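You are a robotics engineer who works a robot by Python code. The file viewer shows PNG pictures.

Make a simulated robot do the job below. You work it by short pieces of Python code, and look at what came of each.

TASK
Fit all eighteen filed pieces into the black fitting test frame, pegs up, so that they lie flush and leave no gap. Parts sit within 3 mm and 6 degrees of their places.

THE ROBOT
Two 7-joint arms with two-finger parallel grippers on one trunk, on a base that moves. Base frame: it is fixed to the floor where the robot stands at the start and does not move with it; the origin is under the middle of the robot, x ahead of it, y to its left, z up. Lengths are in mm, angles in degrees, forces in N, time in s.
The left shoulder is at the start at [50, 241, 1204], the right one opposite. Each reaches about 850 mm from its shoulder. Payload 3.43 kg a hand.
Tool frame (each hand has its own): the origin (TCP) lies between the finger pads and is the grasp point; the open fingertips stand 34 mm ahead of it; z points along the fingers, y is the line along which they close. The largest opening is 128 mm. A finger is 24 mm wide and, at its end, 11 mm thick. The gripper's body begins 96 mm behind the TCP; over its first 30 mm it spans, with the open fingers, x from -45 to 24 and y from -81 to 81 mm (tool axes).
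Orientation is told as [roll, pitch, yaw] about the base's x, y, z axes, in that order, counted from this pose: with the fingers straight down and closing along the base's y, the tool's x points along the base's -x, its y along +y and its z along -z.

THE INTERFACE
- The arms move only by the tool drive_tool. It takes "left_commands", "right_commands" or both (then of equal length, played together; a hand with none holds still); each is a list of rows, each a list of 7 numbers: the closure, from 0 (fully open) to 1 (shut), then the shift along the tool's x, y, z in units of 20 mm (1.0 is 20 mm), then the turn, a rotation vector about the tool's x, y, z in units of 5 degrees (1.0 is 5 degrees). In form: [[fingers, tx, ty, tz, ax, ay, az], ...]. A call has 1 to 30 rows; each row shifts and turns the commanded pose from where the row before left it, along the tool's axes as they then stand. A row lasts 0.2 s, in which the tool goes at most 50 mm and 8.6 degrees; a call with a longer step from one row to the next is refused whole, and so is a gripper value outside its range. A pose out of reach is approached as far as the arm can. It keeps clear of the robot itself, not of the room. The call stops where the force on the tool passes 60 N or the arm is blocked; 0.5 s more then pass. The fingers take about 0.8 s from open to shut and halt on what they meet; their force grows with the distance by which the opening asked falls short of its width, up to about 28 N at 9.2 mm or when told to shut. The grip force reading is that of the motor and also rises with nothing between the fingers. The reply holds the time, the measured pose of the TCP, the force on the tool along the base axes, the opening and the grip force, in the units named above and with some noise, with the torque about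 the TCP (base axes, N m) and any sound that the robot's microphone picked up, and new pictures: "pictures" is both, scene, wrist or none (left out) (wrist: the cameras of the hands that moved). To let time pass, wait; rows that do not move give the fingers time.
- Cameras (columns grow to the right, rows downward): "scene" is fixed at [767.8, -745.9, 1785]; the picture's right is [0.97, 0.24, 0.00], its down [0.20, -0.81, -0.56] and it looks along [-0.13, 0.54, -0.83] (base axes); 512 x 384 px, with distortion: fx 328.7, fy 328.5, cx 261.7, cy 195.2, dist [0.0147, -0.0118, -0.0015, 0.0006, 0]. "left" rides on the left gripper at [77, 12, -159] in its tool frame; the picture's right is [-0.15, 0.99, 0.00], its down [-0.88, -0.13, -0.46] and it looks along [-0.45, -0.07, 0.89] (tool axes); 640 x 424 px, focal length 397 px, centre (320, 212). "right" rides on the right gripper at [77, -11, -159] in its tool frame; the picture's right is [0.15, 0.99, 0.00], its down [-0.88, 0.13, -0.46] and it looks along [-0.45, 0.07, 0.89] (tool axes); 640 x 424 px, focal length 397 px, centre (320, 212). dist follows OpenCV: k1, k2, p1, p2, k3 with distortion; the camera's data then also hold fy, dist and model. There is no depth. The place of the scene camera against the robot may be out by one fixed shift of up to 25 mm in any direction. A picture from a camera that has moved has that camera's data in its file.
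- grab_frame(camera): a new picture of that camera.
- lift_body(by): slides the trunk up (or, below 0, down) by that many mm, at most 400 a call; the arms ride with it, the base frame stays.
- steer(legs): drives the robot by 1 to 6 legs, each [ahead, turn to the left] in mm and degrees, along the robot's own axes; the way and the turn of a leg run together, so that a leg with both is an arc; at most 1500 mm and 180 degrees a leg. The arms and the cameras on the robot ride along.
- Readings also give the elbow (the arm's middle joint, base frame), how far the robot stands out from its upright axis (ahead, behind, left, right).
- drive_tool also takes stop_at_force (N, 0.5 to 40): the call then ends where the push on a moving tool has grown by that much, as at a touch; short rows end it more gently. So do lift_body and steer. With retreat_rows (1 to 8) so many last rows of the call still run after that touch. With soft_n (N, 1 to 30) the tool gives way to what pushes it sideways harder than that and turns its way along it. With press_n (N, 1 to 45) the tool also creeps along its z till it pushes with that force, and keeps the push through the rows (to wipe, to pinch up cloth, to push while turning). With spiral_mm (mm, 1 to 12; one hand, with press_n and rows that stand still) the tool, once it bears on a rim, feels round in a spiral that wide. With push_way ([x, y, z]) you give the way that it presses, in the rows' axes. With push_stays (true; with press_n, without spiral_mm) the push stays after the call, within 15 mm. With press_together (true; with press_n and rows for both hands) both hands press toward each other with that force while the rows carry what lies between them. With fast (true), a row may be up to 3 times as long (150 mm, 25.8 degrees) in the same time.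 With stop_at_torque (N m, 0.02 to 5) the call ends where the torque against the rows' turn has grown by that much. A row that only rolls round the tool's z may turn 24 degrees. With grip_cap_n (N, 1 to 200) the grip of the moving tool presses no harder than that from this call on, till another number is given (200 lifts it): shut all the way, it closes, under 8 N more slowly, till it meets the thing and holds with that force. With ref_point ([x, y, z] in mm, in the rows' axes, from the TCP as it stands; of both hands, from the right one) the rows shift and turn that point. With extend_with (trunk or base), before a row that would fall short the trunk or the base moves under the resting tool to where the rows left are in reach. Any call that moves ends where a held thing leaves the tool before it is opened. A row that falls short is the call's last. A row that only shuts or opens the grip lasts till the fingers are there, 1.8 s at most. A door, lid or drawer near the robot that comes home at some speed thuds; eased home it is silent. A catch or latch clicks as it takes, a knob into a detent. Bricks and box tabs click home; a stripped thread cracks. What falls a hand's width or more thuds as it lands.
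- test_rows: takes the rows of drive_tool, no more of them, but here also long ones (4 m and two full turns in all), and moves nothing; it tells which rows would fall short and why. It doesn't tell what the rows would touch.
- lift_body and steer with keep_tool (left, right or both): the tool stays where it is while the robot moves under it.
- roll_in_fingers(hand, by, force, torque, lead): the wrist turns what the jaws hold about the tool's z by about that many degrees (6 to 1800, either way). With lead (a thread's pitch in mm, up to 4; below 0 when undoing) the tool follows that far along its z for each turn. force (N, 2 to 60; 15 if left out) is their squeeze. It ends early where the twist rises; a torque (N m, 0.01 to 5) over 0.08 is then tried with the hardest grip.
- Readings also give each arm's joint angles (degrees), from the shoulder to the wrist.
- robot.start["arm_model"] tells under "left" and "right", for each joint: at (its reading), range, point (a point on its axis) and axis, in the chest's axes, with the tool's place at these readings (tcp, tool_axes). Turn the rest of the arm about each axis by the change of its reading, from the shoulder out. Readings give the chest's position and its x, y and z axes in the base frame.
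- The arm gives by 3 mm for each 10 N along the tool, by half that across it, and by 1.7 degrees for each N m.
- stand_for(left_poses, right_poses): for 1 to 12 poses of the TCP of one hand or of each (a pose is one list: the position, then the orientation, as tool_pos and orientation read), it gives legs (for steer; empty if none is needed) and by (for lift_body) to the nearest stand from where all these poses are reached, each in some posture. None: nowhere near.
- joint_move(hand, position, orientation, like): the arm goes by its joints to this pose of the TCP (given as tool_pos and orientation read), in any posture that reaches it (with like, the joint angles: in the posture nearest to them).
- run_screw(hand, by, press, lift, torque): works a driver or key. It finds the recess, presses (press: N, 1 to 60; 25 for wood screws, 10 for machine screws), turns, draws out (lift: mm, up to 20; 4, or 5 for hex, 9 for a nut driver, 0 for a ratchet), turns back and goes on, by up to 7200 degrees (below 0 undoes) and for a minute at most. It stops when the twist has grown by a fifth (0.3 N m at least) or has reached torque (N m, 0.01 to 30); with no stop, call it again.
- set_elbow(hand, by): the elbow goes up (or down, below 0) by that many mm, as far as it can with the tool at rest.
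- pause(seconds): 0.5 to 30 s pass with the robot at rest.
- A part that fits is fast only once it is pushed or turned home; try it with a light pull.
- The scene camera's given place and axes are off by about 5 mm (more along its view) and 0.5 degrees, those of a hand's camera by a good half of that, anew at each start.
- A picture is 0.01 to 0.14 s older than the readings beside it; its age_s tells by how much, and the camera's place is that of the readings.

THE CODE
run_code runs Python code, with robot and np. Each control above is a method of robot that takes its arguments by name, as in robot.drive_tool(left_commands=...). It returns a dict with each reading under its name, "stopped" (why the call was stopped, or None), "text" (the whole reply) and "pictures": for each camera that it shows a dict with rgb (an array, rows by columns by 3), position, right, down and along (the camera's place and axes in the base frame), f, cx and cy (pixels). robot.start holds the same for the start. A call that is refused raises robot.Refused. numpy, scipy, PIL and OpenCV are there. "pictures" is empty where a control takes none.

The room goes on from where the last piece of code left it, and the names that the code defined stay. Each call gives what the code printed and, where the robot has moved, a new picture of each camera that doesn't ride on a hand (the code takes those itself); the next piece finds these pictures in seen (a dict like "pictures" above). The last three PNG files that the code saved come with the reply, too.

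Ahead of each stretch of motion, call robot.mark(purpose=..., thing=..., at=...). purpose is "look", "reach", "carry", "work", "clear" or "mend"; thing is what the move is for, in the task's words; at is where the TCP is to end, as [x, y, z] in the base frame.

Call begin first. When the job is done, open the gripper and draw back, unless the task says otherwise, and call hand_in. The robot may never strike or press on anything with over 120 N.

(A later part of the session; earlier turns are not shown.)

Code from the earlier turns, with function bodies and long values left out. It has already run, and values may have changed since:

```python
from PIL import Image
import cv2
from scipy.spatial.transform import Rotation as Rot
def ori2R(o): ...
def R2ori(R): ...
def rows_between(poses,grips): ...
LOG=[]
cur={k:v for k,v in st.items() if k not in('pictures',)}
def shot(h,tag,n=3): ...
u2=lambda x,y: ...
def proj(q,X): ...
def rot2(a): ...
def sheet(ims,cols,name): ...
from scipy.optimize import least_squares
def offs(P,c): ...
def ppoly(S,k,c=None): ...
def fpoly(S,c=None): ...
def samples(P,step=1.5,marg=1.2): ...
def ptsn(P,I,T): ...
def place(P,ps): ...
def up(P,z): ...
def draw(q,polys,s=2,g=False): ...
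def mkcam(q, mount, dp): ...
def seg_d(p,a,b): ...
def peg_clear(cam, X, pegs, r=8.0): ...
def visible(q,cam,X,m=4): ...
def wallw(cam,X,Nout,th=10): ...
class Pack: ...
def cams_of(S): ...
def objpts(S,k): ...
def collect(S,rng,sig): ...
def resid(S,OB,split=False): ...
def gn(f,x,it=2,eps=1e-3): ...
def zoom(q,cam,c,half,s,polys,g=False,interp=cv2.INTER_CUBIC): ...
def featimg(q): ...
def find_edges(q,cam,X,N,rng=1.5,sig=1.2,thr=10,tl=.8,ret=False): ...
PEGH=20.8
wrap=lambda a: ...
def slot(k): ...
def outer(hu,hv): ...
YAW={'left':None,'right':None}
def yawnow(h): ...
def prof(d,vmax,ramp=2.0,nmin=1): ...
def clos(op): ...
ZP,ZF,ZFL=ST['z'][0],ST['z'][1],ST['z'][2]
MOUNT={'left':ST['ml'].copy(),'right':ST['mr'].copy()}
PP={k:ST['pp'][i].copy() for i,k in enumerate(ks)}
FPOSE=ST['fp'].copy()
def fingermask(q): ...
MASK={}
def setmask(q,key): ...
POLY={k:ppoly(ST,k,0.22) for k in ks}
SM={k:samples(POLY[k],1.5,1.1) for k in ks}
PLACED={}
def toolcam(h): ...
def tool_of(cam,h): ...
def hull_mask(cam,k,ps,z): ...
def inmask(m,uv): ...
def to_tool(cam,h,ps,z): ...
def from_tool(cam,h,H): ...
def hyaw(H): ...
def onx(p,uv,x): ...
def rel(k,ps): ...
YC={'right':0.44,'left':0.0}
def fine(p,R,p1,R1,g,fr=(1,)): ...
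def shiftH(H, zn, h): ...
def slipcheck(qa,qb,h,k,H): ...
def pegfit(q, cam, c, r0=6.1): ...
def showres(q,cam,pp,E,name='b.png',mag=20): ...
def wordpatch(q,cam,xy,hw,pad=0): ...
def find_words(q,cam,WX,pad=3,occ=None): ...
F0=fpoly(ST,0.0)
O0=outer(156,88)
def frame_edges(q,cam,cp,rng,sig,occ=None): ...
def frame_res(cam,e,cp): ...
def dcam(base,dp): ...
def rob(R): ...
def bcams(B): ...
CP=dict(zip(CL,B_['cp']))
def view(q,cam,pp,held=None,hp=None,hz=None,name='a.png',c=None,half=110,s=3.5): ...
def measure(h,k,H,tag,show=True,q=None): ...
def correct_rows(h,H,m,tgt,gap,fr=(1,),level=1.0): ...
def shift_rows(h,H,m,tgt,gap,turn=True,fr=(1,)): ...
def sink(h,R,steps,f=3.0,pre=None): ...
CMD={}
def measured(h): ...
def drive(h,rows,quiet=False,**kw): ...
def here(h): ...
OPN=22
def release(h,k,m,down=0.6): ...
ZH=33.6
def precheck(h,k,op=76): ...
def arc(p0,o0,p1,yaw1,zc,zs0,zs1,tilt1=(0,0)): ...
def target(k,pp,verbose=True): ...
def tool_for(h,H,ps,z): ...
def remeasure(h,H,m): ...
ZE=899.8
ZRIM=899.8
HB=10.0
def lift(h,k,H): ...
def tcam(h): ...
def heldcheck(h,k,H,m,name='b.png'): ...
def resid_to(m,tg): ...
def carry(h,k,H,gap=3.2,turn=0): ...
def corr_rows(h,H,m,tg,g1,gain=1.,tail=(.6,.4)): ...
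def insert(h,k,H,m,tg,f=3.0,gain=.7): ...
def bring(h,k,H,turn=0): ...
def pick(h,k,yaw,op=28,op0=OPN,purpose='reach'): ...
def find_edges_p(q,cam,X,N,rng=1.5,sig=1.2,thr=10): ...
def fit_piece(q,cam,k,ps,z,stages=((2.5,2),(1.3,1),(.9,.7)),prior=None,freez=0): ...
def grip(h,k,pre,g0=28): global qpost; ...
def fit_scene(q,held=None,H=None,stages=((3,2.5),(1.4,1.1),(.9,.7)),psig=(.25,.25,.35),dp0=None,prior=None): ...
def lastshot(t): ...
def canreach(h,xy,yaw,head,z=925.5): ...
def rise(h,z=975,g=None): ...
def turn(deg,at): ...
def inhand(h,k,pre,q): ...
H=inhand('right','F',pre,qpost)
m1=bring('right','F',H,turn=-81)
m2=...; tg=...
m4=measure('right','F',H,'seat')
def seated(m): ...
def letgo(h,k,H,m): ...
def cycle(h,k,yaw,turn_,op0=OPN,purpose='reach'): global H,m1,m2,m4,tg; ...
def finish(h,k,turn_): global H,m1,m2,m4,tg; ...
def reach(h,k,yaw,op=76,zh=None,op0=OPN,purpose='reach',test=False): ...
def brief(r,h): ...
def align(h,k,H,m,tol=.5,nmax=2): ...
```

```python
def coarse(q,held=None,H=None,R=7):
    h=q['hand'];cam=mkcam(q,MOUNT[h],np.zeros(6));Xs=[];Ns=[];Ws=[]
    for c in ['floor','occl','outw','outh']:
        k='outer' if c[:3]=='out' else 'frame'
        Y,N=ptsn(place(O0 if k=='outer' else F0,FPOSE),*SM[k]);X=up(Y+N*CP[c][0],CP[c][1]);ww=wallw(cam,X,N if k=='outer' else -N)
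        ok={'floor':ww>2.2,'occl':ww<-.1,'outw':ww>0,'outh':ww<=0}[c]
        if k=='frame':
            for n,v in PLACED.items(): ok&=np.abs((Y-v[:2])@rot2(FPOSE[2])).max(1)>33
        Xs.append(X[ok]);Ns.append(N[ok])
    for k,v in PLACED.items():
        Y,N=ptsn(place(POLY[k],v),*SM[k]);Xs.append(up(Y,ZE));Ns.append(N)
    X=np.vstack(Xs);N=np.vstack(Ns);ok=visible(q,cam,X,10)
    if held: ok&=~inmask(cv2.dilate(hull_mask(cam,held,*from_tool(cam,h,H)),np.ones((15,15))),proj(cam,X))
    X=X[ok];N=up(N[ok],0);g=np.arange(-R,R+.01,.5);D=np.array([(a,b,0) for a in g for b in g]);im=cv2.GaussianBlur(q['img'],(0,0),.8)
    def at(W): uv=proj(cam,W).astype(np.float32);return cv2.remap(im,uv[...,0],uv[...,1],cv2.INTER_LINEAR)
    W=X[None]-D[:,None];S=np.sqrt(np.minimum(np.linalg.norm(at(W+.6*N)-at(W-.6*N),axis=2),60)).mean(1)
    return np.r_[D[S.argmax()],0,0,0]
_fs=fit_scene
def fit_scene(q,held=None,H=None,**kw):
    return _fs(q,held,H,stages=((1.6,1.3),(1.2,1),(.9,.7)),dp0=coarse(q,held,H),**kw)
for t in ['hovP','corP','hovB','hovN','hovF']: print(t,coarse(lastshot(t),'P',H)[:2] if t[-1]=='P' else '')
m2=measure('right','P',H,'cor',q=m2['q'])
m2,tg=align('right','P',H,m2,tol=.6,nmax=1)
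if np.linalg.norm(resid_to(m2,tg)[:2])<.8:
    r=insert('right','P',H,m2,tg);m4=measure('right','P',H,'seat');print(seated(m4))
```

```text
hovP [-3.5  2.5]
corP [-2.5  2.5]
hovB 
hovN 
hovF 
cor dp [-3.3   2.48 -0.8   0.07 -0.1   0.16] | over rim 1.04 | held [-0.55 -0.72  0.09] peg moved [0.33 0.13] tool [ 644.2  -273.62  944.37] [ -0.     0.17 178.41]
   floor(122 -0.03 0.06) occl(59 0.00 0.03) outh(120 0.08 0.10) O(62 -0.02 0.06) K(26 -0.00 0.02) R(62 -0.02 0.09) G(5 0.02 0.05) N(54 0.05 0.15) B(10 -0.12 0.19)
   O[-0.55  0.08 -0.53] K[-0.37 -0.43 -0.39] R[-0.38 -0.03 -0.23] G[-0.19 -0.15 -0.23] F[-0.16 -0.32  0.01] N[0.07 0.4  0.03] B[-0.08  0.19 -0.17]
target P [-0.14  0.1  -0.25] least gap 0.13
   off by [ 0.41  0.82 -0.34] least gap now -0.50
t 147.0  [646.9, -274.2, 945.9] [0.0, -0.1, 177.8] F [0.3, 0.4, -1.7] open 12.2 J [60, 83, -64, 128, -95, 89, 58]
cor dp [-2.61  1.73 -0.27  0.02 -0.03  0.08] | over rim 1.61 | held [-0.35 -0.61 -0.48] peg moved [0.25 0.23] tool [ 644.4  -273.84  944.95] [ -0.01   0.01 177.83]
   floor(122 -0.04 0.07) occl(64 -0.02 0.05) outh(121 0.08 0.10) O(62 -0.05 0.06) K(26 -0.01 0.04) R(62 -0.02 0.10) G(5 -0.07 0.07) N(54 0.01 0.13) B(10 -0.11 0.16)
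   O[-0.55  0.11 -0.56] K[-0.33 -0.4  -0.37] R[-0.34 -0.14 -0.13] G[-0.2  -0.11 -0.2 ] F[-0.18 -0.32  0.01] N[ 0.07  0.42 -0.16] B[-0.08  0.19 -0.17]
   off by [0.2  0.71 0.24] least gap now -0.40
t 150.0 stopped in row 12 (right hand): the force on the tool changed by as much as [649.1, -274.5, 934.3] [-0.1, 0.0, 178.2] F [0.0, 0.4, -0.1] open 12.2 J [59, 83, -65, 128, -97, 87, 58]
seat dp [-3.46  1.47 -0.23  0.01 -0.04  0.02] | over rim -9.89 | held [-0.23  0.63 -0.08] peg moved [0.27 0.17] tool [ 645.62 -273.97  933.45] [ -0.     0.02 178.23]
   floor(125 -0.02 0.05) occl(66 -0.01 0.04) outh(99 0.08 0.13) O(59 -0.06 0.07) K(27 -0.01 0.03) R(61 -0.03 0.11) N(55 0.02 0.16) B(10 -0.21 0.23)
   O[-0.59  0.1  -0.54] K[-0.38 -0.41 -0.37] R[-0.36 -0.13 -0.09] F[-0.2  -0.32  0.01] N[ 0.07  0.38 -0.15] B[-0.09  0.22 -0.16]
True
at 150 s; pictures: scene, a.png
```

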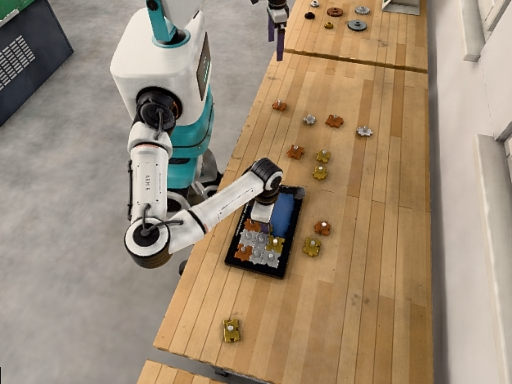

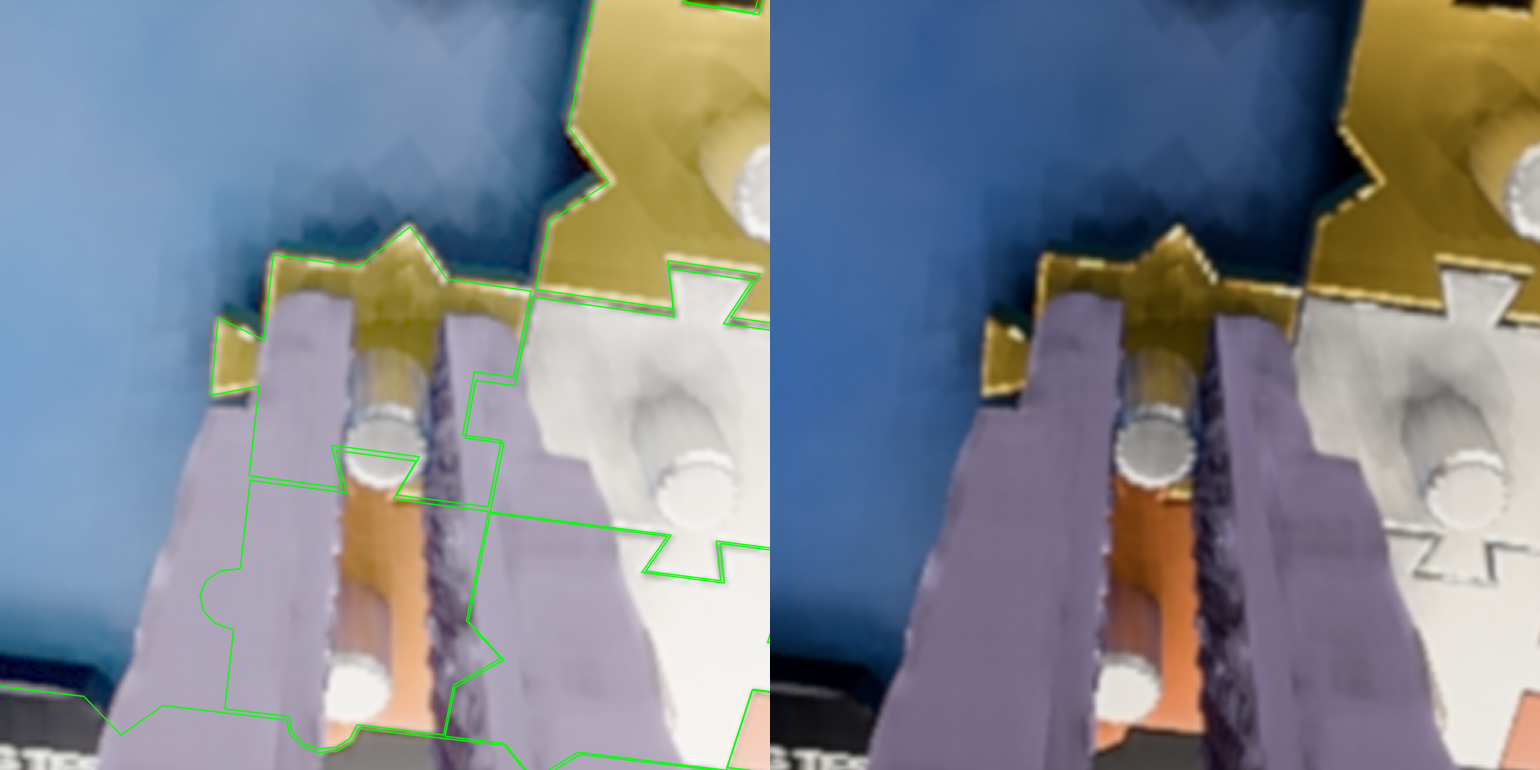

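```python
def release(h,k,m,down=0.5):
    p,R=tool_of(m['cam'],h);robot.mark(purpose='clear',thing='filed piece',at=[float(v) for v in p])
    e=slot(k)[:2]-m['p0'][:2];nudge=e if np.linalg.norm(e)>.5 and len(PLACED)<17 else 0*e
    d=R.T@np.r_[nudge,-down]
    r=drive(h,([[1,*(d*s/20),0,0,0] for s in ((.8,.2) if nudge.any() else (1,))] if np.linalg.norm(d)>.2 else [])+[[clos(OPN),0,0,0,0,0,0]],quiet=True)
    q=shot(h,'rel'+k,4)
    if (h,OPN) not in MASK:
        mm=cv2.erode((MASK[h,'shut']>0).astype(np.uint8),np.ones((5,25)));MASK[h,OPN]=cv2.distanceTransform(np.pad(mm,1,constant_values=1),cv2.DIST_L2,5)[1:-1,1:-1]
    setmask(q,OPN);PLACED.update(m['pp']);PLACED[k]=m['p0']+np.r_[nudge*.5,0]
    cam,dp,pp,info,X=fit_scene(q,psig=(.35,.35,.35));PLACED.update(pp);print('released',k,rel(k,m['p0']),'->',rel(k,pp[k]),'dp',dp[:3])
    view(q,cam,pp,c=[*pp[k][:2],ZE],name='b.png');return q,cam
letgo('right','P',H,m4)
A_=[];b_=[]
for t,dp_ in [('seatO',(.24,.63)),('seatK',(-.34,.3)),('seatR',(-.27,.39)),('seatG',(-1.73,.44)),('seatF',(-1.96,.13)),('seatN',(.15,.61)),('seatB',(-1.47,.52)),('seatP',(-3.1,1.95)),('corP',(-3.0,2.0)),('hovG',(-1.9,.4)),('hovK',(0,.3))]:
    Rt=ori2R(lastshot(t)['ori'])[:2,:2];A_.append(np.c_[np.eye(2),Rt]);b_.append(dp_)
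sol=np.linalg.lstsq(np.vstack(A_),np.ravel(b_),rcond=None)[0];print(sol,(np.vstack(A_)@sol-np.ravel(b_)).std())
MOUNT['right'][:2]+=sol[2:];YC['right']+=sol[3];XC={'right':sol[2],'left':0}
sh=np.r_[-sol[:2],0];FPOSE=FPOSE+sh
for k in PLACED: PLACED[k]=PLACED[k]+sh
for k in PP: PP[k]=PP[k]+sh
print(MOUNT,YC,FPOSE)
```

```text
t 151.0  [648.1, -275.5, 932.7] [0.0, 0.0, 178.1] F [0.7, -1.2, 0.1] open 22.1 J [59, 83, -65, 128, -97, 87, 58]
released P [-0.23  0.58 -0.08] -> [-0.02  0.04 -0.1 ] dp [-3.32  1.98  0.37]
    O[-0.58  0.24 -0.49] K[-0.4  -0.42 -0.33] R[-0.45  0.06 -0.07] G[-0.2  -0.17 -0.24] F[-0.2  -0.32  0.01] N[ 0.08  0.47 -0.04] B[-0.09  0.22 -0.16] P[-0.02  0.04 -0.1 ]
[-1.3   1.37 -1.29 -0.64] 0.281197100487725
{'left': array([-1.04,  1.64,  1.4 ,  0.34,  0.02, -0.36]), 'right': array([ 0.01,  0.66, -1.32, -0.08,  0.2 , -0.1 ])} {'right': np.float64(-0.3054410993911784), 'left': 0.0} [ 648.37 -258.79  -91.33]
at 151 s; pictures: scene, b.png
```

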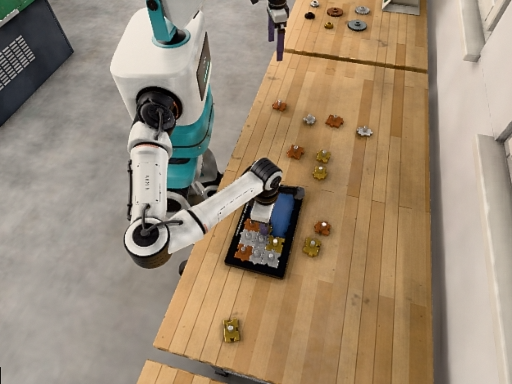

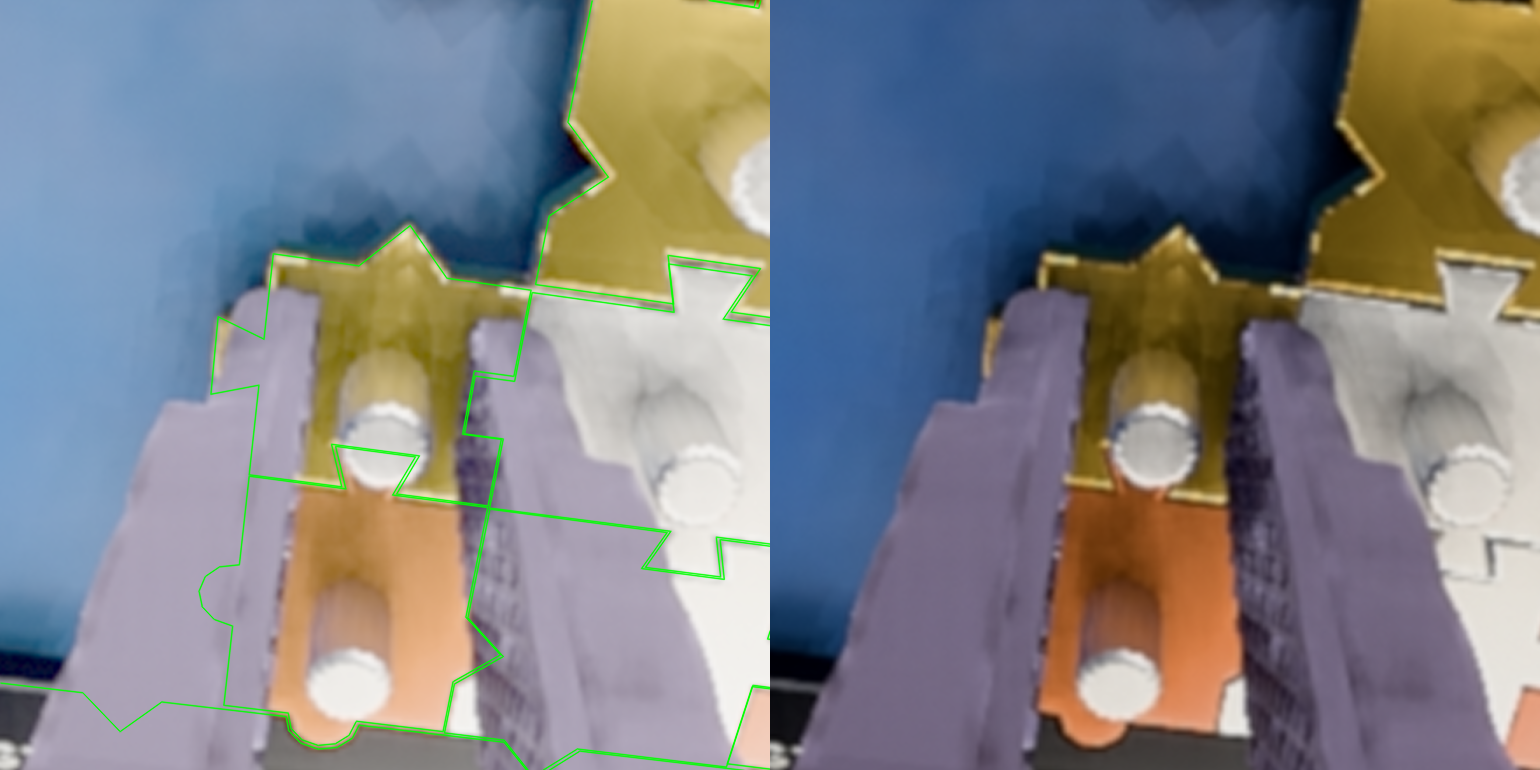

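```python
ZP-=.6;ZH+=.6;ZE-=.6;HB-=.6;PEGH+=.6
for k,dv in dict(O=-.25,R=-.15,N=-.25,P=-.2,B=-.1).items(): PLACED[k][:2]+=rot2(FPOSE[2])@[0,dv]
def inhand(h,k,pre,q):
    cam=mkcam(q,MOUNT[h],np.zeros(6));p,R=tool_of(cam,h);zr=p[2]-ZP
    ps=np.r_[(p+R@[0,YC[h],zr])[:2],pre['ps'][2]]
    ps,inf=fit_piece(q,cam,k,ps,ZP,stages=((2.2,1.8),(1.2,.9),(.9,.7)),prior=np.array([2,.3,.3]),freez=3);zs=zr-inf['dz']+1.1
    zz=np.array([zr,zs,ZH]);zn=.6*np.median(zz)+.4*zz.mean();H_=shiftH(to_tool(cam,h,ps,ZP+inf['dz']),zn,h);p0,z=from_tool(cam,h,H_)
    ps,inf=fit_piece(q,cam,k,p0,z,stages=((.9,.7),),prior=np.array([2,2,.5]));H_=to_tool(cam,h,ps,z)
    print('post turned %.2f'%wrap(ps[2]-pre['ps'][2]),inf['n'],'mad %.2f'%inf['mad'],'heights',zz,'in hand',H_[0],'%.2f'%hyaw(H_),'tilt',R2ori(R)[:2])
    sheet([zoom(pre['q'],pre['cam'],[*pre['ps'][:2],ZP],70,5,[up(place(POLY[k],pre['ps']),ZP)]),zoom(q,cam,[*ps[:2],ZP],70,5,[up(place(POLY[k],ps),z)])],2,'c.png')
    return H_
def precheck(h,k,op=76):
    q=shot(h,'pre'+k,4);setmask(q,op);cam=mkcam(q,MOUNT[h],np.zeros(6));best=None
    for d in [(0,0),(2,0),(-2,0),(0,2),(0,-2)]:
        ps,inf=fit_piece(q,cam,k,PP[k]+[*d,0],ZP,stages=((2.2,1.8),(1.3,1),(.9,.7)),prior=np.array([10,10,.4]));sc_=inf['n']/(inf['mad']+.15)
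        if best is None or sc_>best[0]: best=(sc_,ps,inf)
    _,ps,inf=best;Hp=to_tool(cam,h,ps,ZP)
    print('pre',ps,'vs survey',ps-PP[k],inf['n'],'mad %.2f'%inf['mad'],'in hand',Hp[0],'%.2f'%hyaw(Hp),R2ori(tool_of(cam,h)[1]))
    return dict(q=q,cam=cam,ps=ps,H=Hp,inf=inf)
ok=cycle('right','I',-190,98)
```

```text
lag [-1.86 -1.64 -0.76] [-0.21 -0.06  0.1 ]
t 154.9  [776.8, 60.6, 928.2] [0.2, 0.1, 170.1] F [-0.5, -0.3, -0.2] open 28.0 J [76, 12, -76, 72, -106, 96, 79]
pre [779.9   60.68 170.31] vs survey [ 1.24 -1.56  0.08] 72 mad 0.09 in hand [ 2.32 -1.67 36.5 ] 179.77 [  0.27   0.11 170.08]
   lag [-0.02  0.63 -0.8 ] [-0.18  0.1   0.08]
t 156.3  [780.8, 63.4, 925.7] [0.1, -0.1, 170.1] F [-0.5, -0.8, -0.5] open 12.3 J [76, 12, -76, 70, -107, 95, 78]
post turned 0.30 78 mad 0.13 heights [34.69 33.82 34.2 ] in hand [-0.11 -0.4  34.22] 179.47 tilt [ 0.13 -0.11]
   lag [ 0.18 -0.8   0.2 ] [-0.04  0.06  0.06]
t 158.0  [781.0, 62.1, 972.2] [0.0, -0.1, 170.1] F [-0.7, 0.2, -1.5] open 12.3 J [80, 12, -74, 72, -104, 100, 79]
t 160.7 stopped in row 12 (right hand): the held thing left the tool; the commanded [703.8, -219.2, 973.1] [0.3, 0.2, -111.3] F [1.3, 0.0, 0.9] open 0.0 J [73, 67, -68, 117, -94, 98, -8]
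at 161 s; pictures: scene, c.png
```

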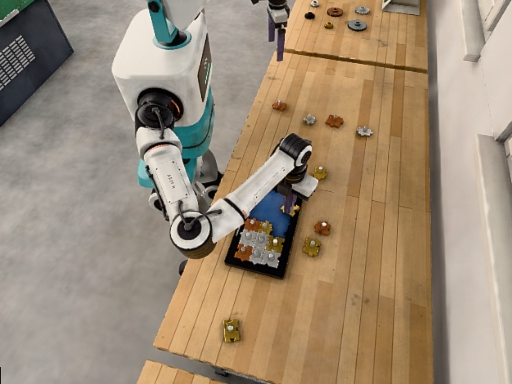

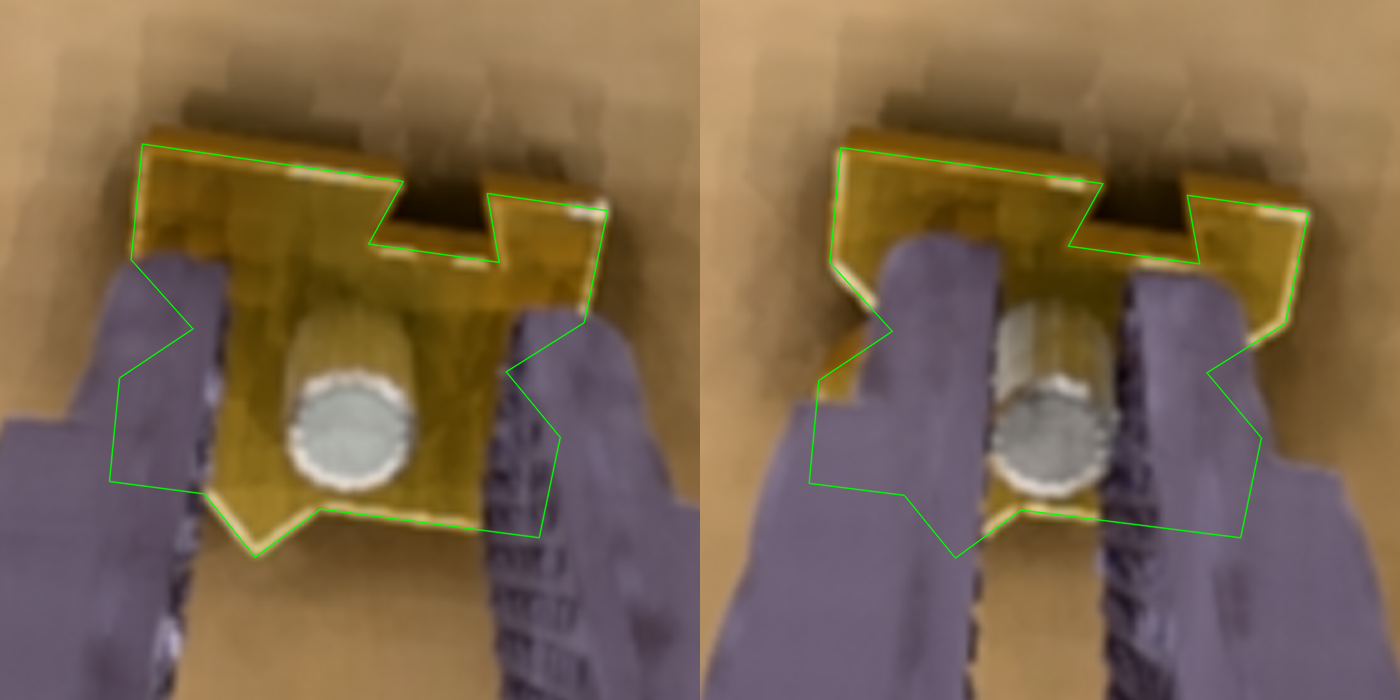

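```python
q=shot('right','lostI',4);q['free']=cv2.distanceTransform(np.pad(fingermask(q),1),cv2.DIST_L2,5)[1:-1,1:-1];cam=mkcam(q,MOUNT['right'],np.zeros(6))
Image.fromarray(draw({**q,**cam},[up(place(POLY[k],v),ZE) for k,v in PLACED.items()]+[up(place(POLY['frame'],FPOSE),ZF)])).save('a.png')
s_=shot('scene','sc',8);Image.fromarray(s_['rgb']).crop((240,170,330,260)).resize((900,900),Image.BICUBIC).save('b.png')
p,o=np.array([781,62,972.]),np.array([0,0,-190.]);T,yaw=tool_for('right',H,slot('I'),ZRIM+HB+5.2)
ps,a=arc(p,o,T,-91.4,972,958,969.5);print(np.array([[*x[0],R2ori(x[1])[2]] for x in ps]));print(LOG[-1]['text'])
```

```text
[[ 781.     62.    972.    170.  ]
 [ 778.86   54.17  972.    173.82]
 [ 772.83   32.12  972.   -177.85]
 [ 764.26    0.82  972.   -169.52]
 [ 755.7   -30.48  972.   -161.18]
 [ 747.14  -61.78  972.   -152.85]
 [ 738.58  -93.08  972.   -144.52]
 [ 730.02 -124.38  972.   -136.19]
 [ 721.45 -155.68  972.   -127.85]
 [ 712.89 -186.98  972.   -119.52]
 [ 704.33 -218.28  972.   -111.19]
 [ 695.77 -249.59  972.   -102.86]
 [ 690.12 -270.22  972.    -94.52]
 [ 688.37 -276.62  972.    -91.4 ]
 [ 688.37 -276.62  959.14  -91.4 ]
 [ 688.37 -276.62  948.62  -91.4 ]]
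t: 160.7
left_tool_pos: [504.9, 493.1, 1020.1]
left_orientation: [0.2, 0.1, 26.8]
left_wrist_force: [0.4, 0.3, 0.3]
left_ft_torque: [-0.01, 0.01, -0.01]
left_opening: 127.9
left_gripper_force: 0.1
left_joint angles: [108.2, 87.8, -98.2, 115.7, -85.2, 99.0, -137.1]
left_elbow: [213.5, 558.3, 1211.4]
right_tool_pos: [703.8, -219.2, 973.1]
right_orientation: [0.3, 0.2, -111.3]
right_wrist_force: [1.3, 0.0, 0.9]
right_ft_torque: [-0.02, 0.0, -0.01]
right_opening: 0.0
right_gripper_force: 21.5
right_joint angles: [72.6, 67.1, -68.5, 116.9, -93.7, 97.5, -8.4]
right_elbow: [540.5, -470.4, 1166.4]
right joints allow a turn about the tool's z of: [180.0, -160.0]
trunk travel left (down, up): [-375.0, 26.0]
robot x, y, heading: [251.0, -2.0, 12.3]
stands out: [465.0, 280.0, 611.0, 586.0]
chest position: [251.4, -0.1, 1204.2]
chest axes: [[0.9781, 0.2082, -0.0009], [-0.2082, 0.9781, -0.0009], [0.0007, 0.001, 1.0]]
stopped in row 12 (right hand): the held thing left the tool; the commanded pose is now the measured one
at 161 s; pictures: a.png, b.png
```

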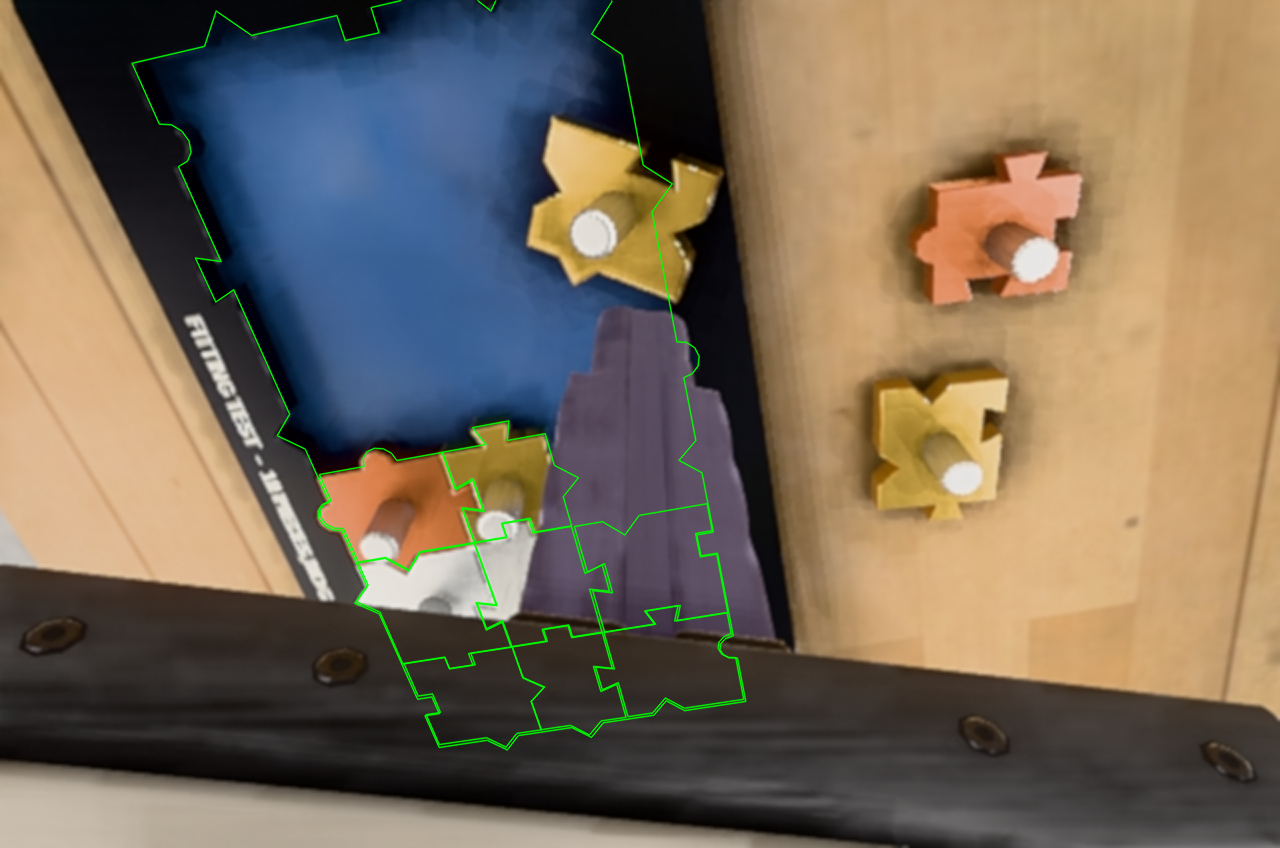

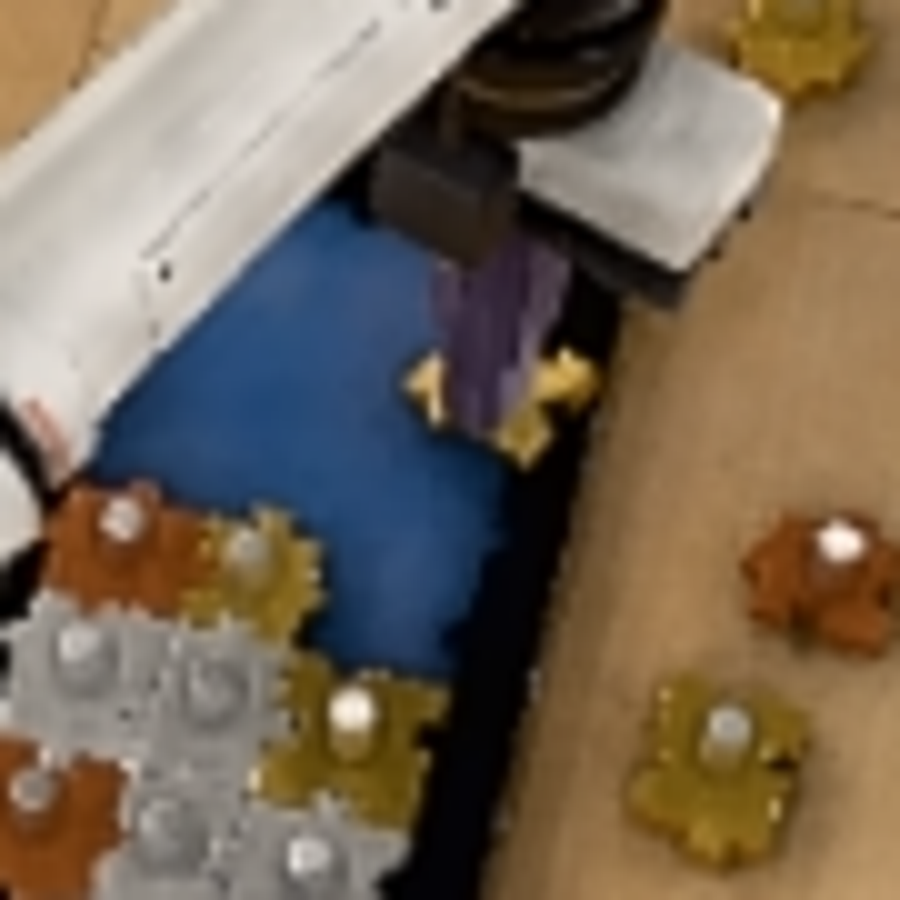

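```python
mI=np.zeros((424,640),np.uint8);cv2.fillPoly(mI,[np.array([(270,50),(370,78),(345,160),(256,128)])],1)
q['free']=q['free']*(1-mI);camI,dp,pp,info,X=fit_scene(q);print(dp,info);print({k:rel(k,v) for k,v in pp.items() if k in X['cov']})
q['free']=cv2.distanceTransform(np.pad(fingermask(q),1),cv2.DIST_L2,5)[1:-1,1:-1]
OBJ=np.array([(-18.8,-23.8,0),(-18.8,23.8,0),(18.8,23.8,0),(18.8,-23.8,0),(0,0,PEGH),(25.6,-7,0),(0,-16.7,0),(0,16.7,0)]);IMG=np.array([u2(*a) for a in [(553,117),(723,170),(677,301),(528,243),(594,232),(576,285),(561,192),(672,236)]])
def P6(v,X): return X@Rot.from_rotvec(v[3:],degrees=True).as_matrix().T+v[:3]
s=least_squares(lambda v:(proj(camI,P6(v,OBJ))-IMG).ravel(),[700,-200,905,0,0,-125]);v6=s.x;print(v6,s.fun)
def fit6(q,cam,k,v,pegpx=None,stages=((1.5,1.2),(1,.8)),extra=None):
    for rng,sig in stages:
        Rp=Rot.from_rotvec(v[3:],degrees=True).as_matrix();lc=dict(cam,position=Rp.T@(cam['position']-v[:3]),right=Rp.T@cam['right'],down=Rp.T@cam['down'],along=Rp.T@cam['along'])
        Y,N=ptsn(POLY[k],*SM[k]);X=up(Y,0);ww=wallw(lc,X,N);ok=visible(q,lc,X,3.5)&((ww<.3)|(ww>1.8))&peg_clear(lc,X,[(0,0,0,PEGH)],7.6)
        d,g,o=find_edges_p(q,lc,X[ok],N[ok],rng,sig);X=X[ok][o];N=up(N[ok][o],0);uv=proj(lc,X+N*d[o,None]);n2=proj(lc,X+N*.1)-proj(lc,X)
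        t2=proj(lc,X+np.cross([0,0,1],N)*.1)-proj(lc,X);n2=np.c_[t2[:,1],-t2[:,0]];n2/=np.linalg.norm(n2,axis=1,keepdims=True)
        pg=pegfit(q,lc,[0,0,PEGH]);pu=proj(lc,np.r_[pg[:2],PEGH])
        f=lambda w:np.r_[((proj(cam,P6(w,X))-uv)*n2).sum(1),3*(proj(cam,P6(w,np.array([[0,0,PEGH]])))[0]-pu),extra(w) if extra else []]
        s=least_squares(f,v,loss='soft_l1',f_scale=.3);v=s.x
    return v,len(X),np.median(np.abs(s.fun))
v6,n_,mad=fit6(q,camI,'I',v6);Rp=Rot.from_rotvec(v6[3:],degrees=True).as_matrix();print(v6,n_,mad,'axis',Rp[:,2],'tilt',np.degrees(np.arccos(Rp[2,2])))
bot=P6(v6,up(POLY['I'],-HB));print('lowest',bot[:,2].min(),bot[bot[:,2].argmin()],'floor',ZFL)
FWp=place(POLY['frame'],FPOSE);I_,T_=samples(FWp,.5,0);Yf,_=ptsn(FWp,I_,T_);L=(up(Yf,ZRIM-.3)-v6[:3])@Rp
ins=np.array([cv2.pointPolygonTest(POLY['I'].astype(np.float32),(float(a),float(b)),False)>0 for a,b in L[:,:2]]);print('rim under the piece, height in piece frame',L[ins,2].max(),'(underside at',-HB,')')
Image.fromarray(zoom(q,camI,v6[:3],70,6,[P6(v6,up(POLY['I'],0)),P6(v6,np.array([[0,0,0],[0,0,PEGH]]))])).save('a.png')
```

```text
[ 0.25  0.62 -0.22  0.08 -0.05  0.08] floor(68 -0.17 0.21) occl(24 0.11 0.39) outh(97 0.00 0.06) w1(-0.30,-0.08) w2(-0.23,-0.01) w3(-0.22,-0.21) G(5 0.09 0.09) B(52 0.02 0.15) P(33 0.11 0.11)
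{'G': array([-0.2 , -0.22, -0.2 ]), 'B': array([-0.07, -0.08, -0.05]), 'P': array([-0.2 , -0.19, -0.04])}
[ 705.91 -188.77  909.68   15.69  -11.17 -117.63] [-0.   -1.   -1.63  1.97  0.84  0.13 -0.45  1.   -0.09  0.03 -0.56  0.3   0.88 -0.31  1.09 -2.11]
[ 705.31 -189.52  906.85   15.97  -10.09 -118.02] 106 0.1511664526805805 axis [-0.27  0.01  0.96] tilt 15.697970498422544
lowest 889.7549516174511 [ 679.07 -194.58  889.75] floor 889.6231525691896
rim under the piece, height in piece frame -9.477722123662138 (underside at -9.4 )
at 161 s; pictures: a.png
```

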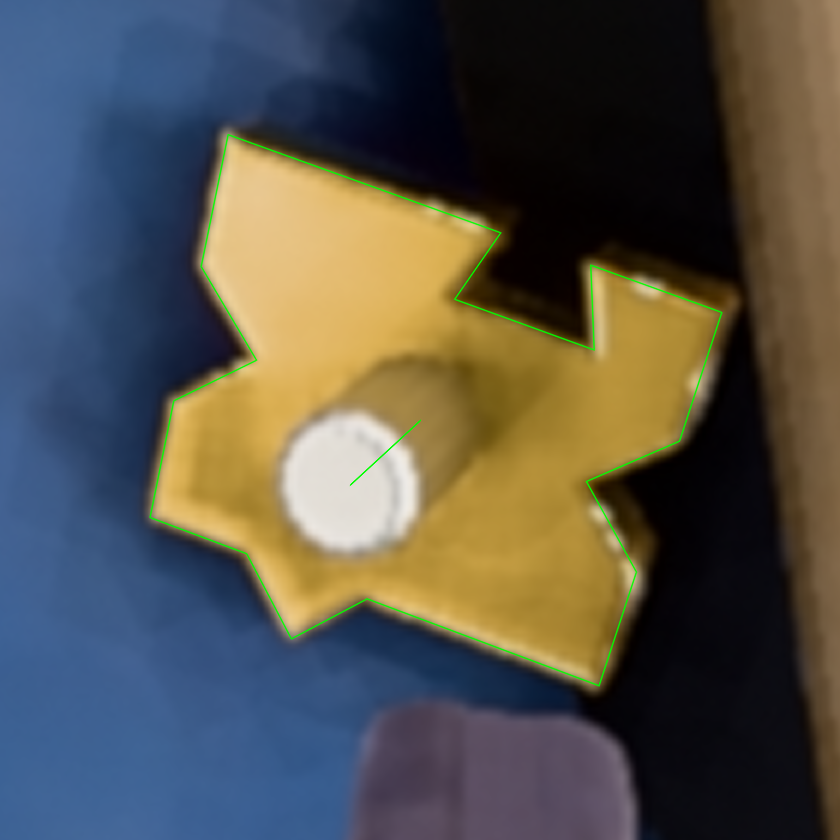

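```python
Rrel=np.diag([-1.,1,-1])      # piece axes in the tool frame, as in the first grip
def tilted_pose(v,zh):
    Rp=Rot.from_rotvec(v[3:],degrees=True).as_matrix();R=Rp@Rrel.T;return v[:3]-R@[0,YC['right'],zh],R
CMD['right']=measured('right');p0_,R0_=CMD['right'];pa,Ra=tilted_pose(v6,ZH+29);pb,_=tilted_pose(v6,ZH+3.5);print(pa,pb,R2ori(Ra))
dR=Rot.from_matrix(Ra@R0_.T).as_rotvec()
poses=[(p0_,R0_)]+[(p0_+(pa-p0_)*s,Rot.from_rotvec(dR*s).as_matrix()@R0_) for s in (.12,.42,.75,.95)]+[(pa+(pb-pa)*s,Ra) for s in (.15,.5,.82,.96,1)]
rows=rows_between(poses,[clos(28)]*9);tx=robot.test_rows(right_commands=rows)['text'];print(tx)
if 'short' not in tx:
    robot.mark(purpose='mend',thing='filed piece',at=[float(v) for v in tilted_pose(v6,ZH)[0]])
    r=drive('right',rows,stop_at_force=6);YAW['right']=R2ori(Ra)[2]
    q=shot('right','preI2',4);setmask(q,28);cam=mkcam(q,MOUNT['right'],np.zeros(6))
    phys=lambda w:np.r_[(w[2]-v6[2])/.6,(w[3:]-v6[3:])/.4]*.3
    v6b,n_,mad=fit6(q,cam,'I',v6,stages=((2.5,2),(1.5,1.2),(1,.8)),extra=phys);p,R=tool_of(cam,'right');print(v6b,n_,mad,'in hand',R.T@(v6b[:3]-p))
    Image.fromarray(zoom(q,cam,v6b[:3],70,6,[P6(v6b,up(POLY['I'],0)),P6(v6b,np.array([[0,0,0],[0,0,PEGH]]))])).save('a.png')
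```

```text
[ 688.48 -189.15  967.76] [ 695.37 -189.36  943.22] [  14.04    7.09 -118.02]
every row is in reach
   lag [-2.07 -0.04 -0.22] [-0.06  0.08  0.02]
t 163.7  [693.3, -189.4, 943.0] [14.0, 7.0, -118.0] F [0.2, -0.2, -0.7] open 28.0 J [67, 67, -72, 132, -114, 90, 13]
[ 704.24 -189.47  907.68   16.22  -10.57 -118.02] 79 0.11903198211217784 in hand [ 1.01 -0.01 36.58]
at 164 s; pictures: scene, a.png
```

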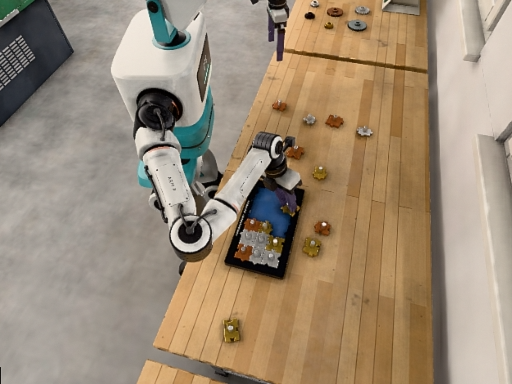

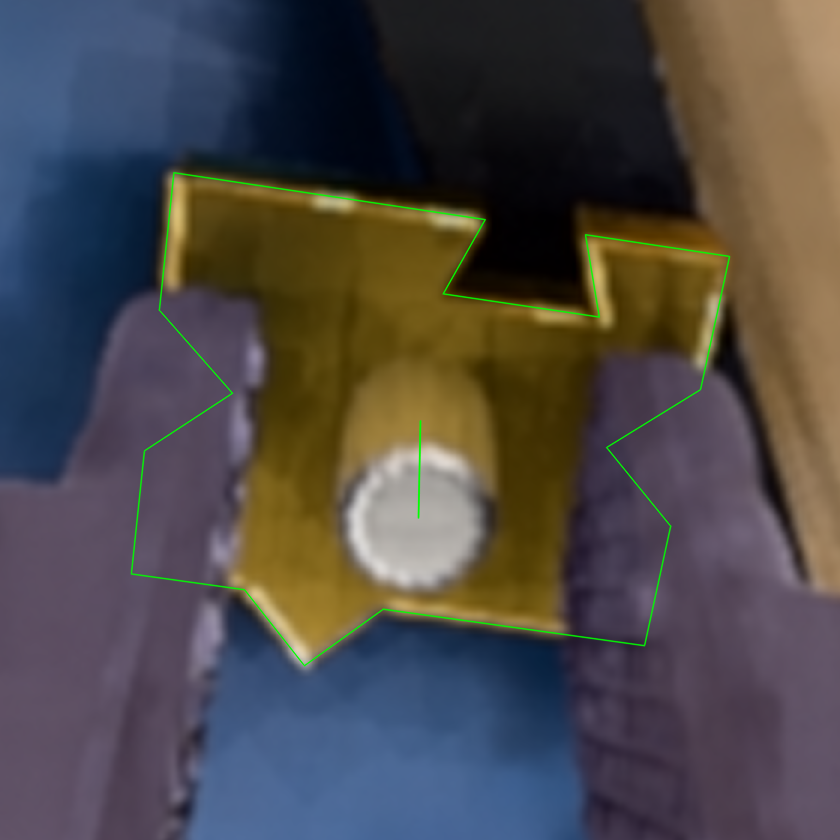

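```python
r=drive('right',[[clos(28),.5/20,0,2.4/20,0,0,0],[clos(28),.2/20,0,.8/20,0,0,0],[1,0,0,0,0,0,0],[1,0,0,0,0,0,0]])
q=shot('right','postI2',4);setmask(q,'shut');qpost=q;tc_=tcam('right')
def inhand_tool(q,h,k,R0,z0=ZH):
    # fit in the tool's own frame, flipped so that z is up
    F=np.diag([-1.,1,-1]);c=tcam(h);lc=dict(c,position=F@c['position'],right=F@c['right'],down=F@c['down'],along=F@c['along'])
    Rl=F@R0;a0=np.degrees(np.arctan2(Rl[1,0],Rl[0,0]))
    ps,inf=fit_piece(q,lc,k,[0,YC[h],a0],-z0,stages=((2.2,1.8),(1.2,.9),(.9,.7)),prior=np.array([2,.3,1]),freez=3);zs=z0-inf['dz']
    return (F@np.r_[ps[:2],-zs],F@Rot.from_euler('z',ps[2],degrees=True).as_matrix()),inf
Hs,inf=inhand_tool(q,'right','I',Rrel);print(Hs[0],hyaw(Hs),inf['n'],inf['mad'])
Hold,inf=inhand_tool(lastshot('postI'),'right','I',Rrel);print('first grip by the same measure',Hold[0],hyaw(Hold),'was taken as 34.22')
H=shiftH(Hs,.6*(Hs[0][2]+34.22-Hold[0][2])+.4*ZH,'right');print(H[0])
Image.fromarray(zoom(q,tc_,H[0],70,6,[up(POLY['I'],0)@H[1].T+H[0]])).save('a.png')
```

```text
lag [-0.35 -1.62  0.92] [-0.05  0.06 -0.08]
t 165.1  [695.8, -190.4, 941.1] [14.0, 7.0, -118.1] F [-0.5, 0.3, -0.1] open 12.5 J [67, 67, -72, 131, -114, 90, 13]
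[ 0.32 -0.27 33.34] 179.93801067522523 79 0.0698066034188758
first grip by the same measure [ 0.36 -0.49 32.8 ] 179.4629775154124 was taken as 34.22
[-0.15 -0.2  34.53]
at 165 s; pictures: scene, a.png
```

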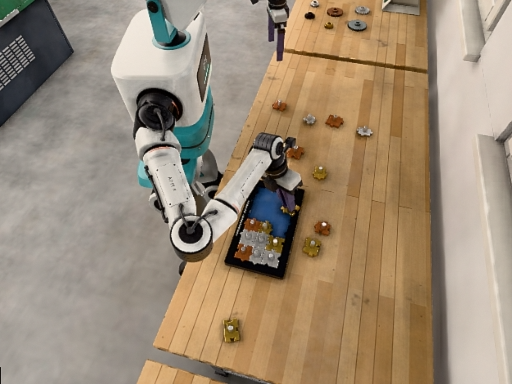

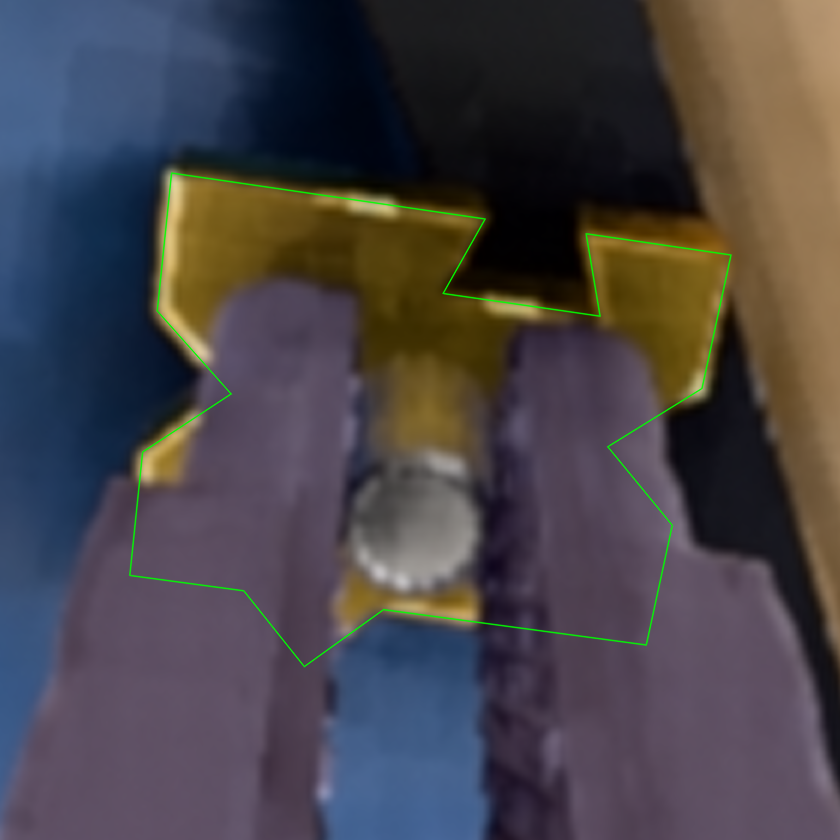

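```python
p,R=CMD['right'];R1=ori2R([0,0,-116]);dR=Rot.from_matrix(R1@R.T).as_rotvec()
poses=[(p,R)]+[(p+[0,0,(972-p[2])*a],Rot.from_rotvec(dR*b).as_matrix()@R) for a,b in [(.06,0),(.22,0),(.45,.12),(.68,.42),(.88,.78),(1,1)]]
robot.mark(purpose='carry',thing='filed piece',at=[*[float(v) for v in slot('I')[:2]],float(ZE+ZH)])
r=drive('right',rows_between(poses,[1]*6));YAW['right']=-116
if not r['stopped'] and r['right_opening']>10:
    r=carry('right','I',H,turn=25)
    if r and not r['stopped']:
        m1=measure('right','I',H,'hov');heldcheck('right','I',H,m1)
        m2,tg=align('right','I',H,m1)
        if np.linalg.norm(resid_to(m2,tg)[:2])<.85:
            r=insert('right','I',H,m2,tg);m4=measure('right','I',H,'seat');print(seated(m4))
```

```text
lag [-1.48 -0.2  -0.4 ] [0.13 0.05 0.1 ]
t 166.8  [694.6, -189.3, 971.6] [-0.1, 0.1, -115.9] F [-0.9, -0.6, -1.3] open 12.5 J [72, 62, -68, 118, -94, 99, 2]
   lag [ 0.86 -0.9  -0.93] [ 0.2  -0.1  -0.14]
t 168.6  [689.0, -277.4, 946.0] [0.1, 0.2, -91.5] F [0.8, -0.1, -1.3] open 12.5 J [66, 78, -68, 119, -95, 91, -36]
hov dp [-0.54  0.73  0.4   0.02 -0.   -0.03] | over rim 2.66 | held [-0.15  0.3  -0.14] peg moved [-0.06 -0.3 ] tool [ 688.41 -276.56  946.39] [  0.09   0.23 -91.53]
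   floor(22 -0.31 0.31) outh(72 -0.10 0.10) w1(-0.05,-0.07) w2(-0.06,-0.01) w3(-0.07,-0.01) w4(-0.06,0.00) w5(-0.09,-0.01) O(27 -0.00 0.07) R(13 0.22 0.32) G(35 0.03 0.09) B(51 0.02 0.08) P(34 0.08 0.09)
   O[-0.55 -0.11 -0.43] R[-0.43 -0.05 -0.11] G[-0.24 -0.21 -0.21] F[-0.29 -0.24  0.01] B[-0.09  0.01 -0.12] P[-0.17 -0.23 -0.04]
   refit in hand [-0.02 -0.09 -0.  ] -0.01 78 0.18
target I [-0.09 -0.06 -0.01] least gap 0.39
   off by [ 0.06 -0.35  0.13] least gap now 0.16
t 171.5 stopped in row 12 (right hand): the force on the tool changed by as much as [688.3, -277.0, 934.7] [0.2, 0.2, -91.5] F [0.1, 0.2, -2.0] open 12.5 J [65, 78, -68, 119, -96, 89, -36]
seat dp [-0.01  0.14  0.26  0.02 -0.01 -0.08] | over rim -9.32 | held [-0.03 -0.24 -0.17] peg moved [-0.28 -0.11] tool [ 687.8  -276.69  934.42] [  0.2    0.26 -91.57]
   floor(23 -0.32 0.32) outh(69 -0.09 0.10) w1(-0.09,-0.12) w2(-0.06,-0.04) w3(-0.08,0.02) w4(-0.09,-0.02) w5(-0.10,0.01) O(17 0.02 0.04) R(7 0.58 0.64) G(35 0.00 0.05) B(51 0.01 0.09) P(32 0.06 0.08)
   O[-0.6  -0.08 -0.46] R[-0.41 -0.02 -0.11] G[-0.23 -0.2  -0.24] F[-0.29 -0.24  0.01] B[-0.09 -0.   -0.08] P[-0.15 -0.16 -0.03]
True
at 171 s; pictures: scene, b.png, a.png
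```

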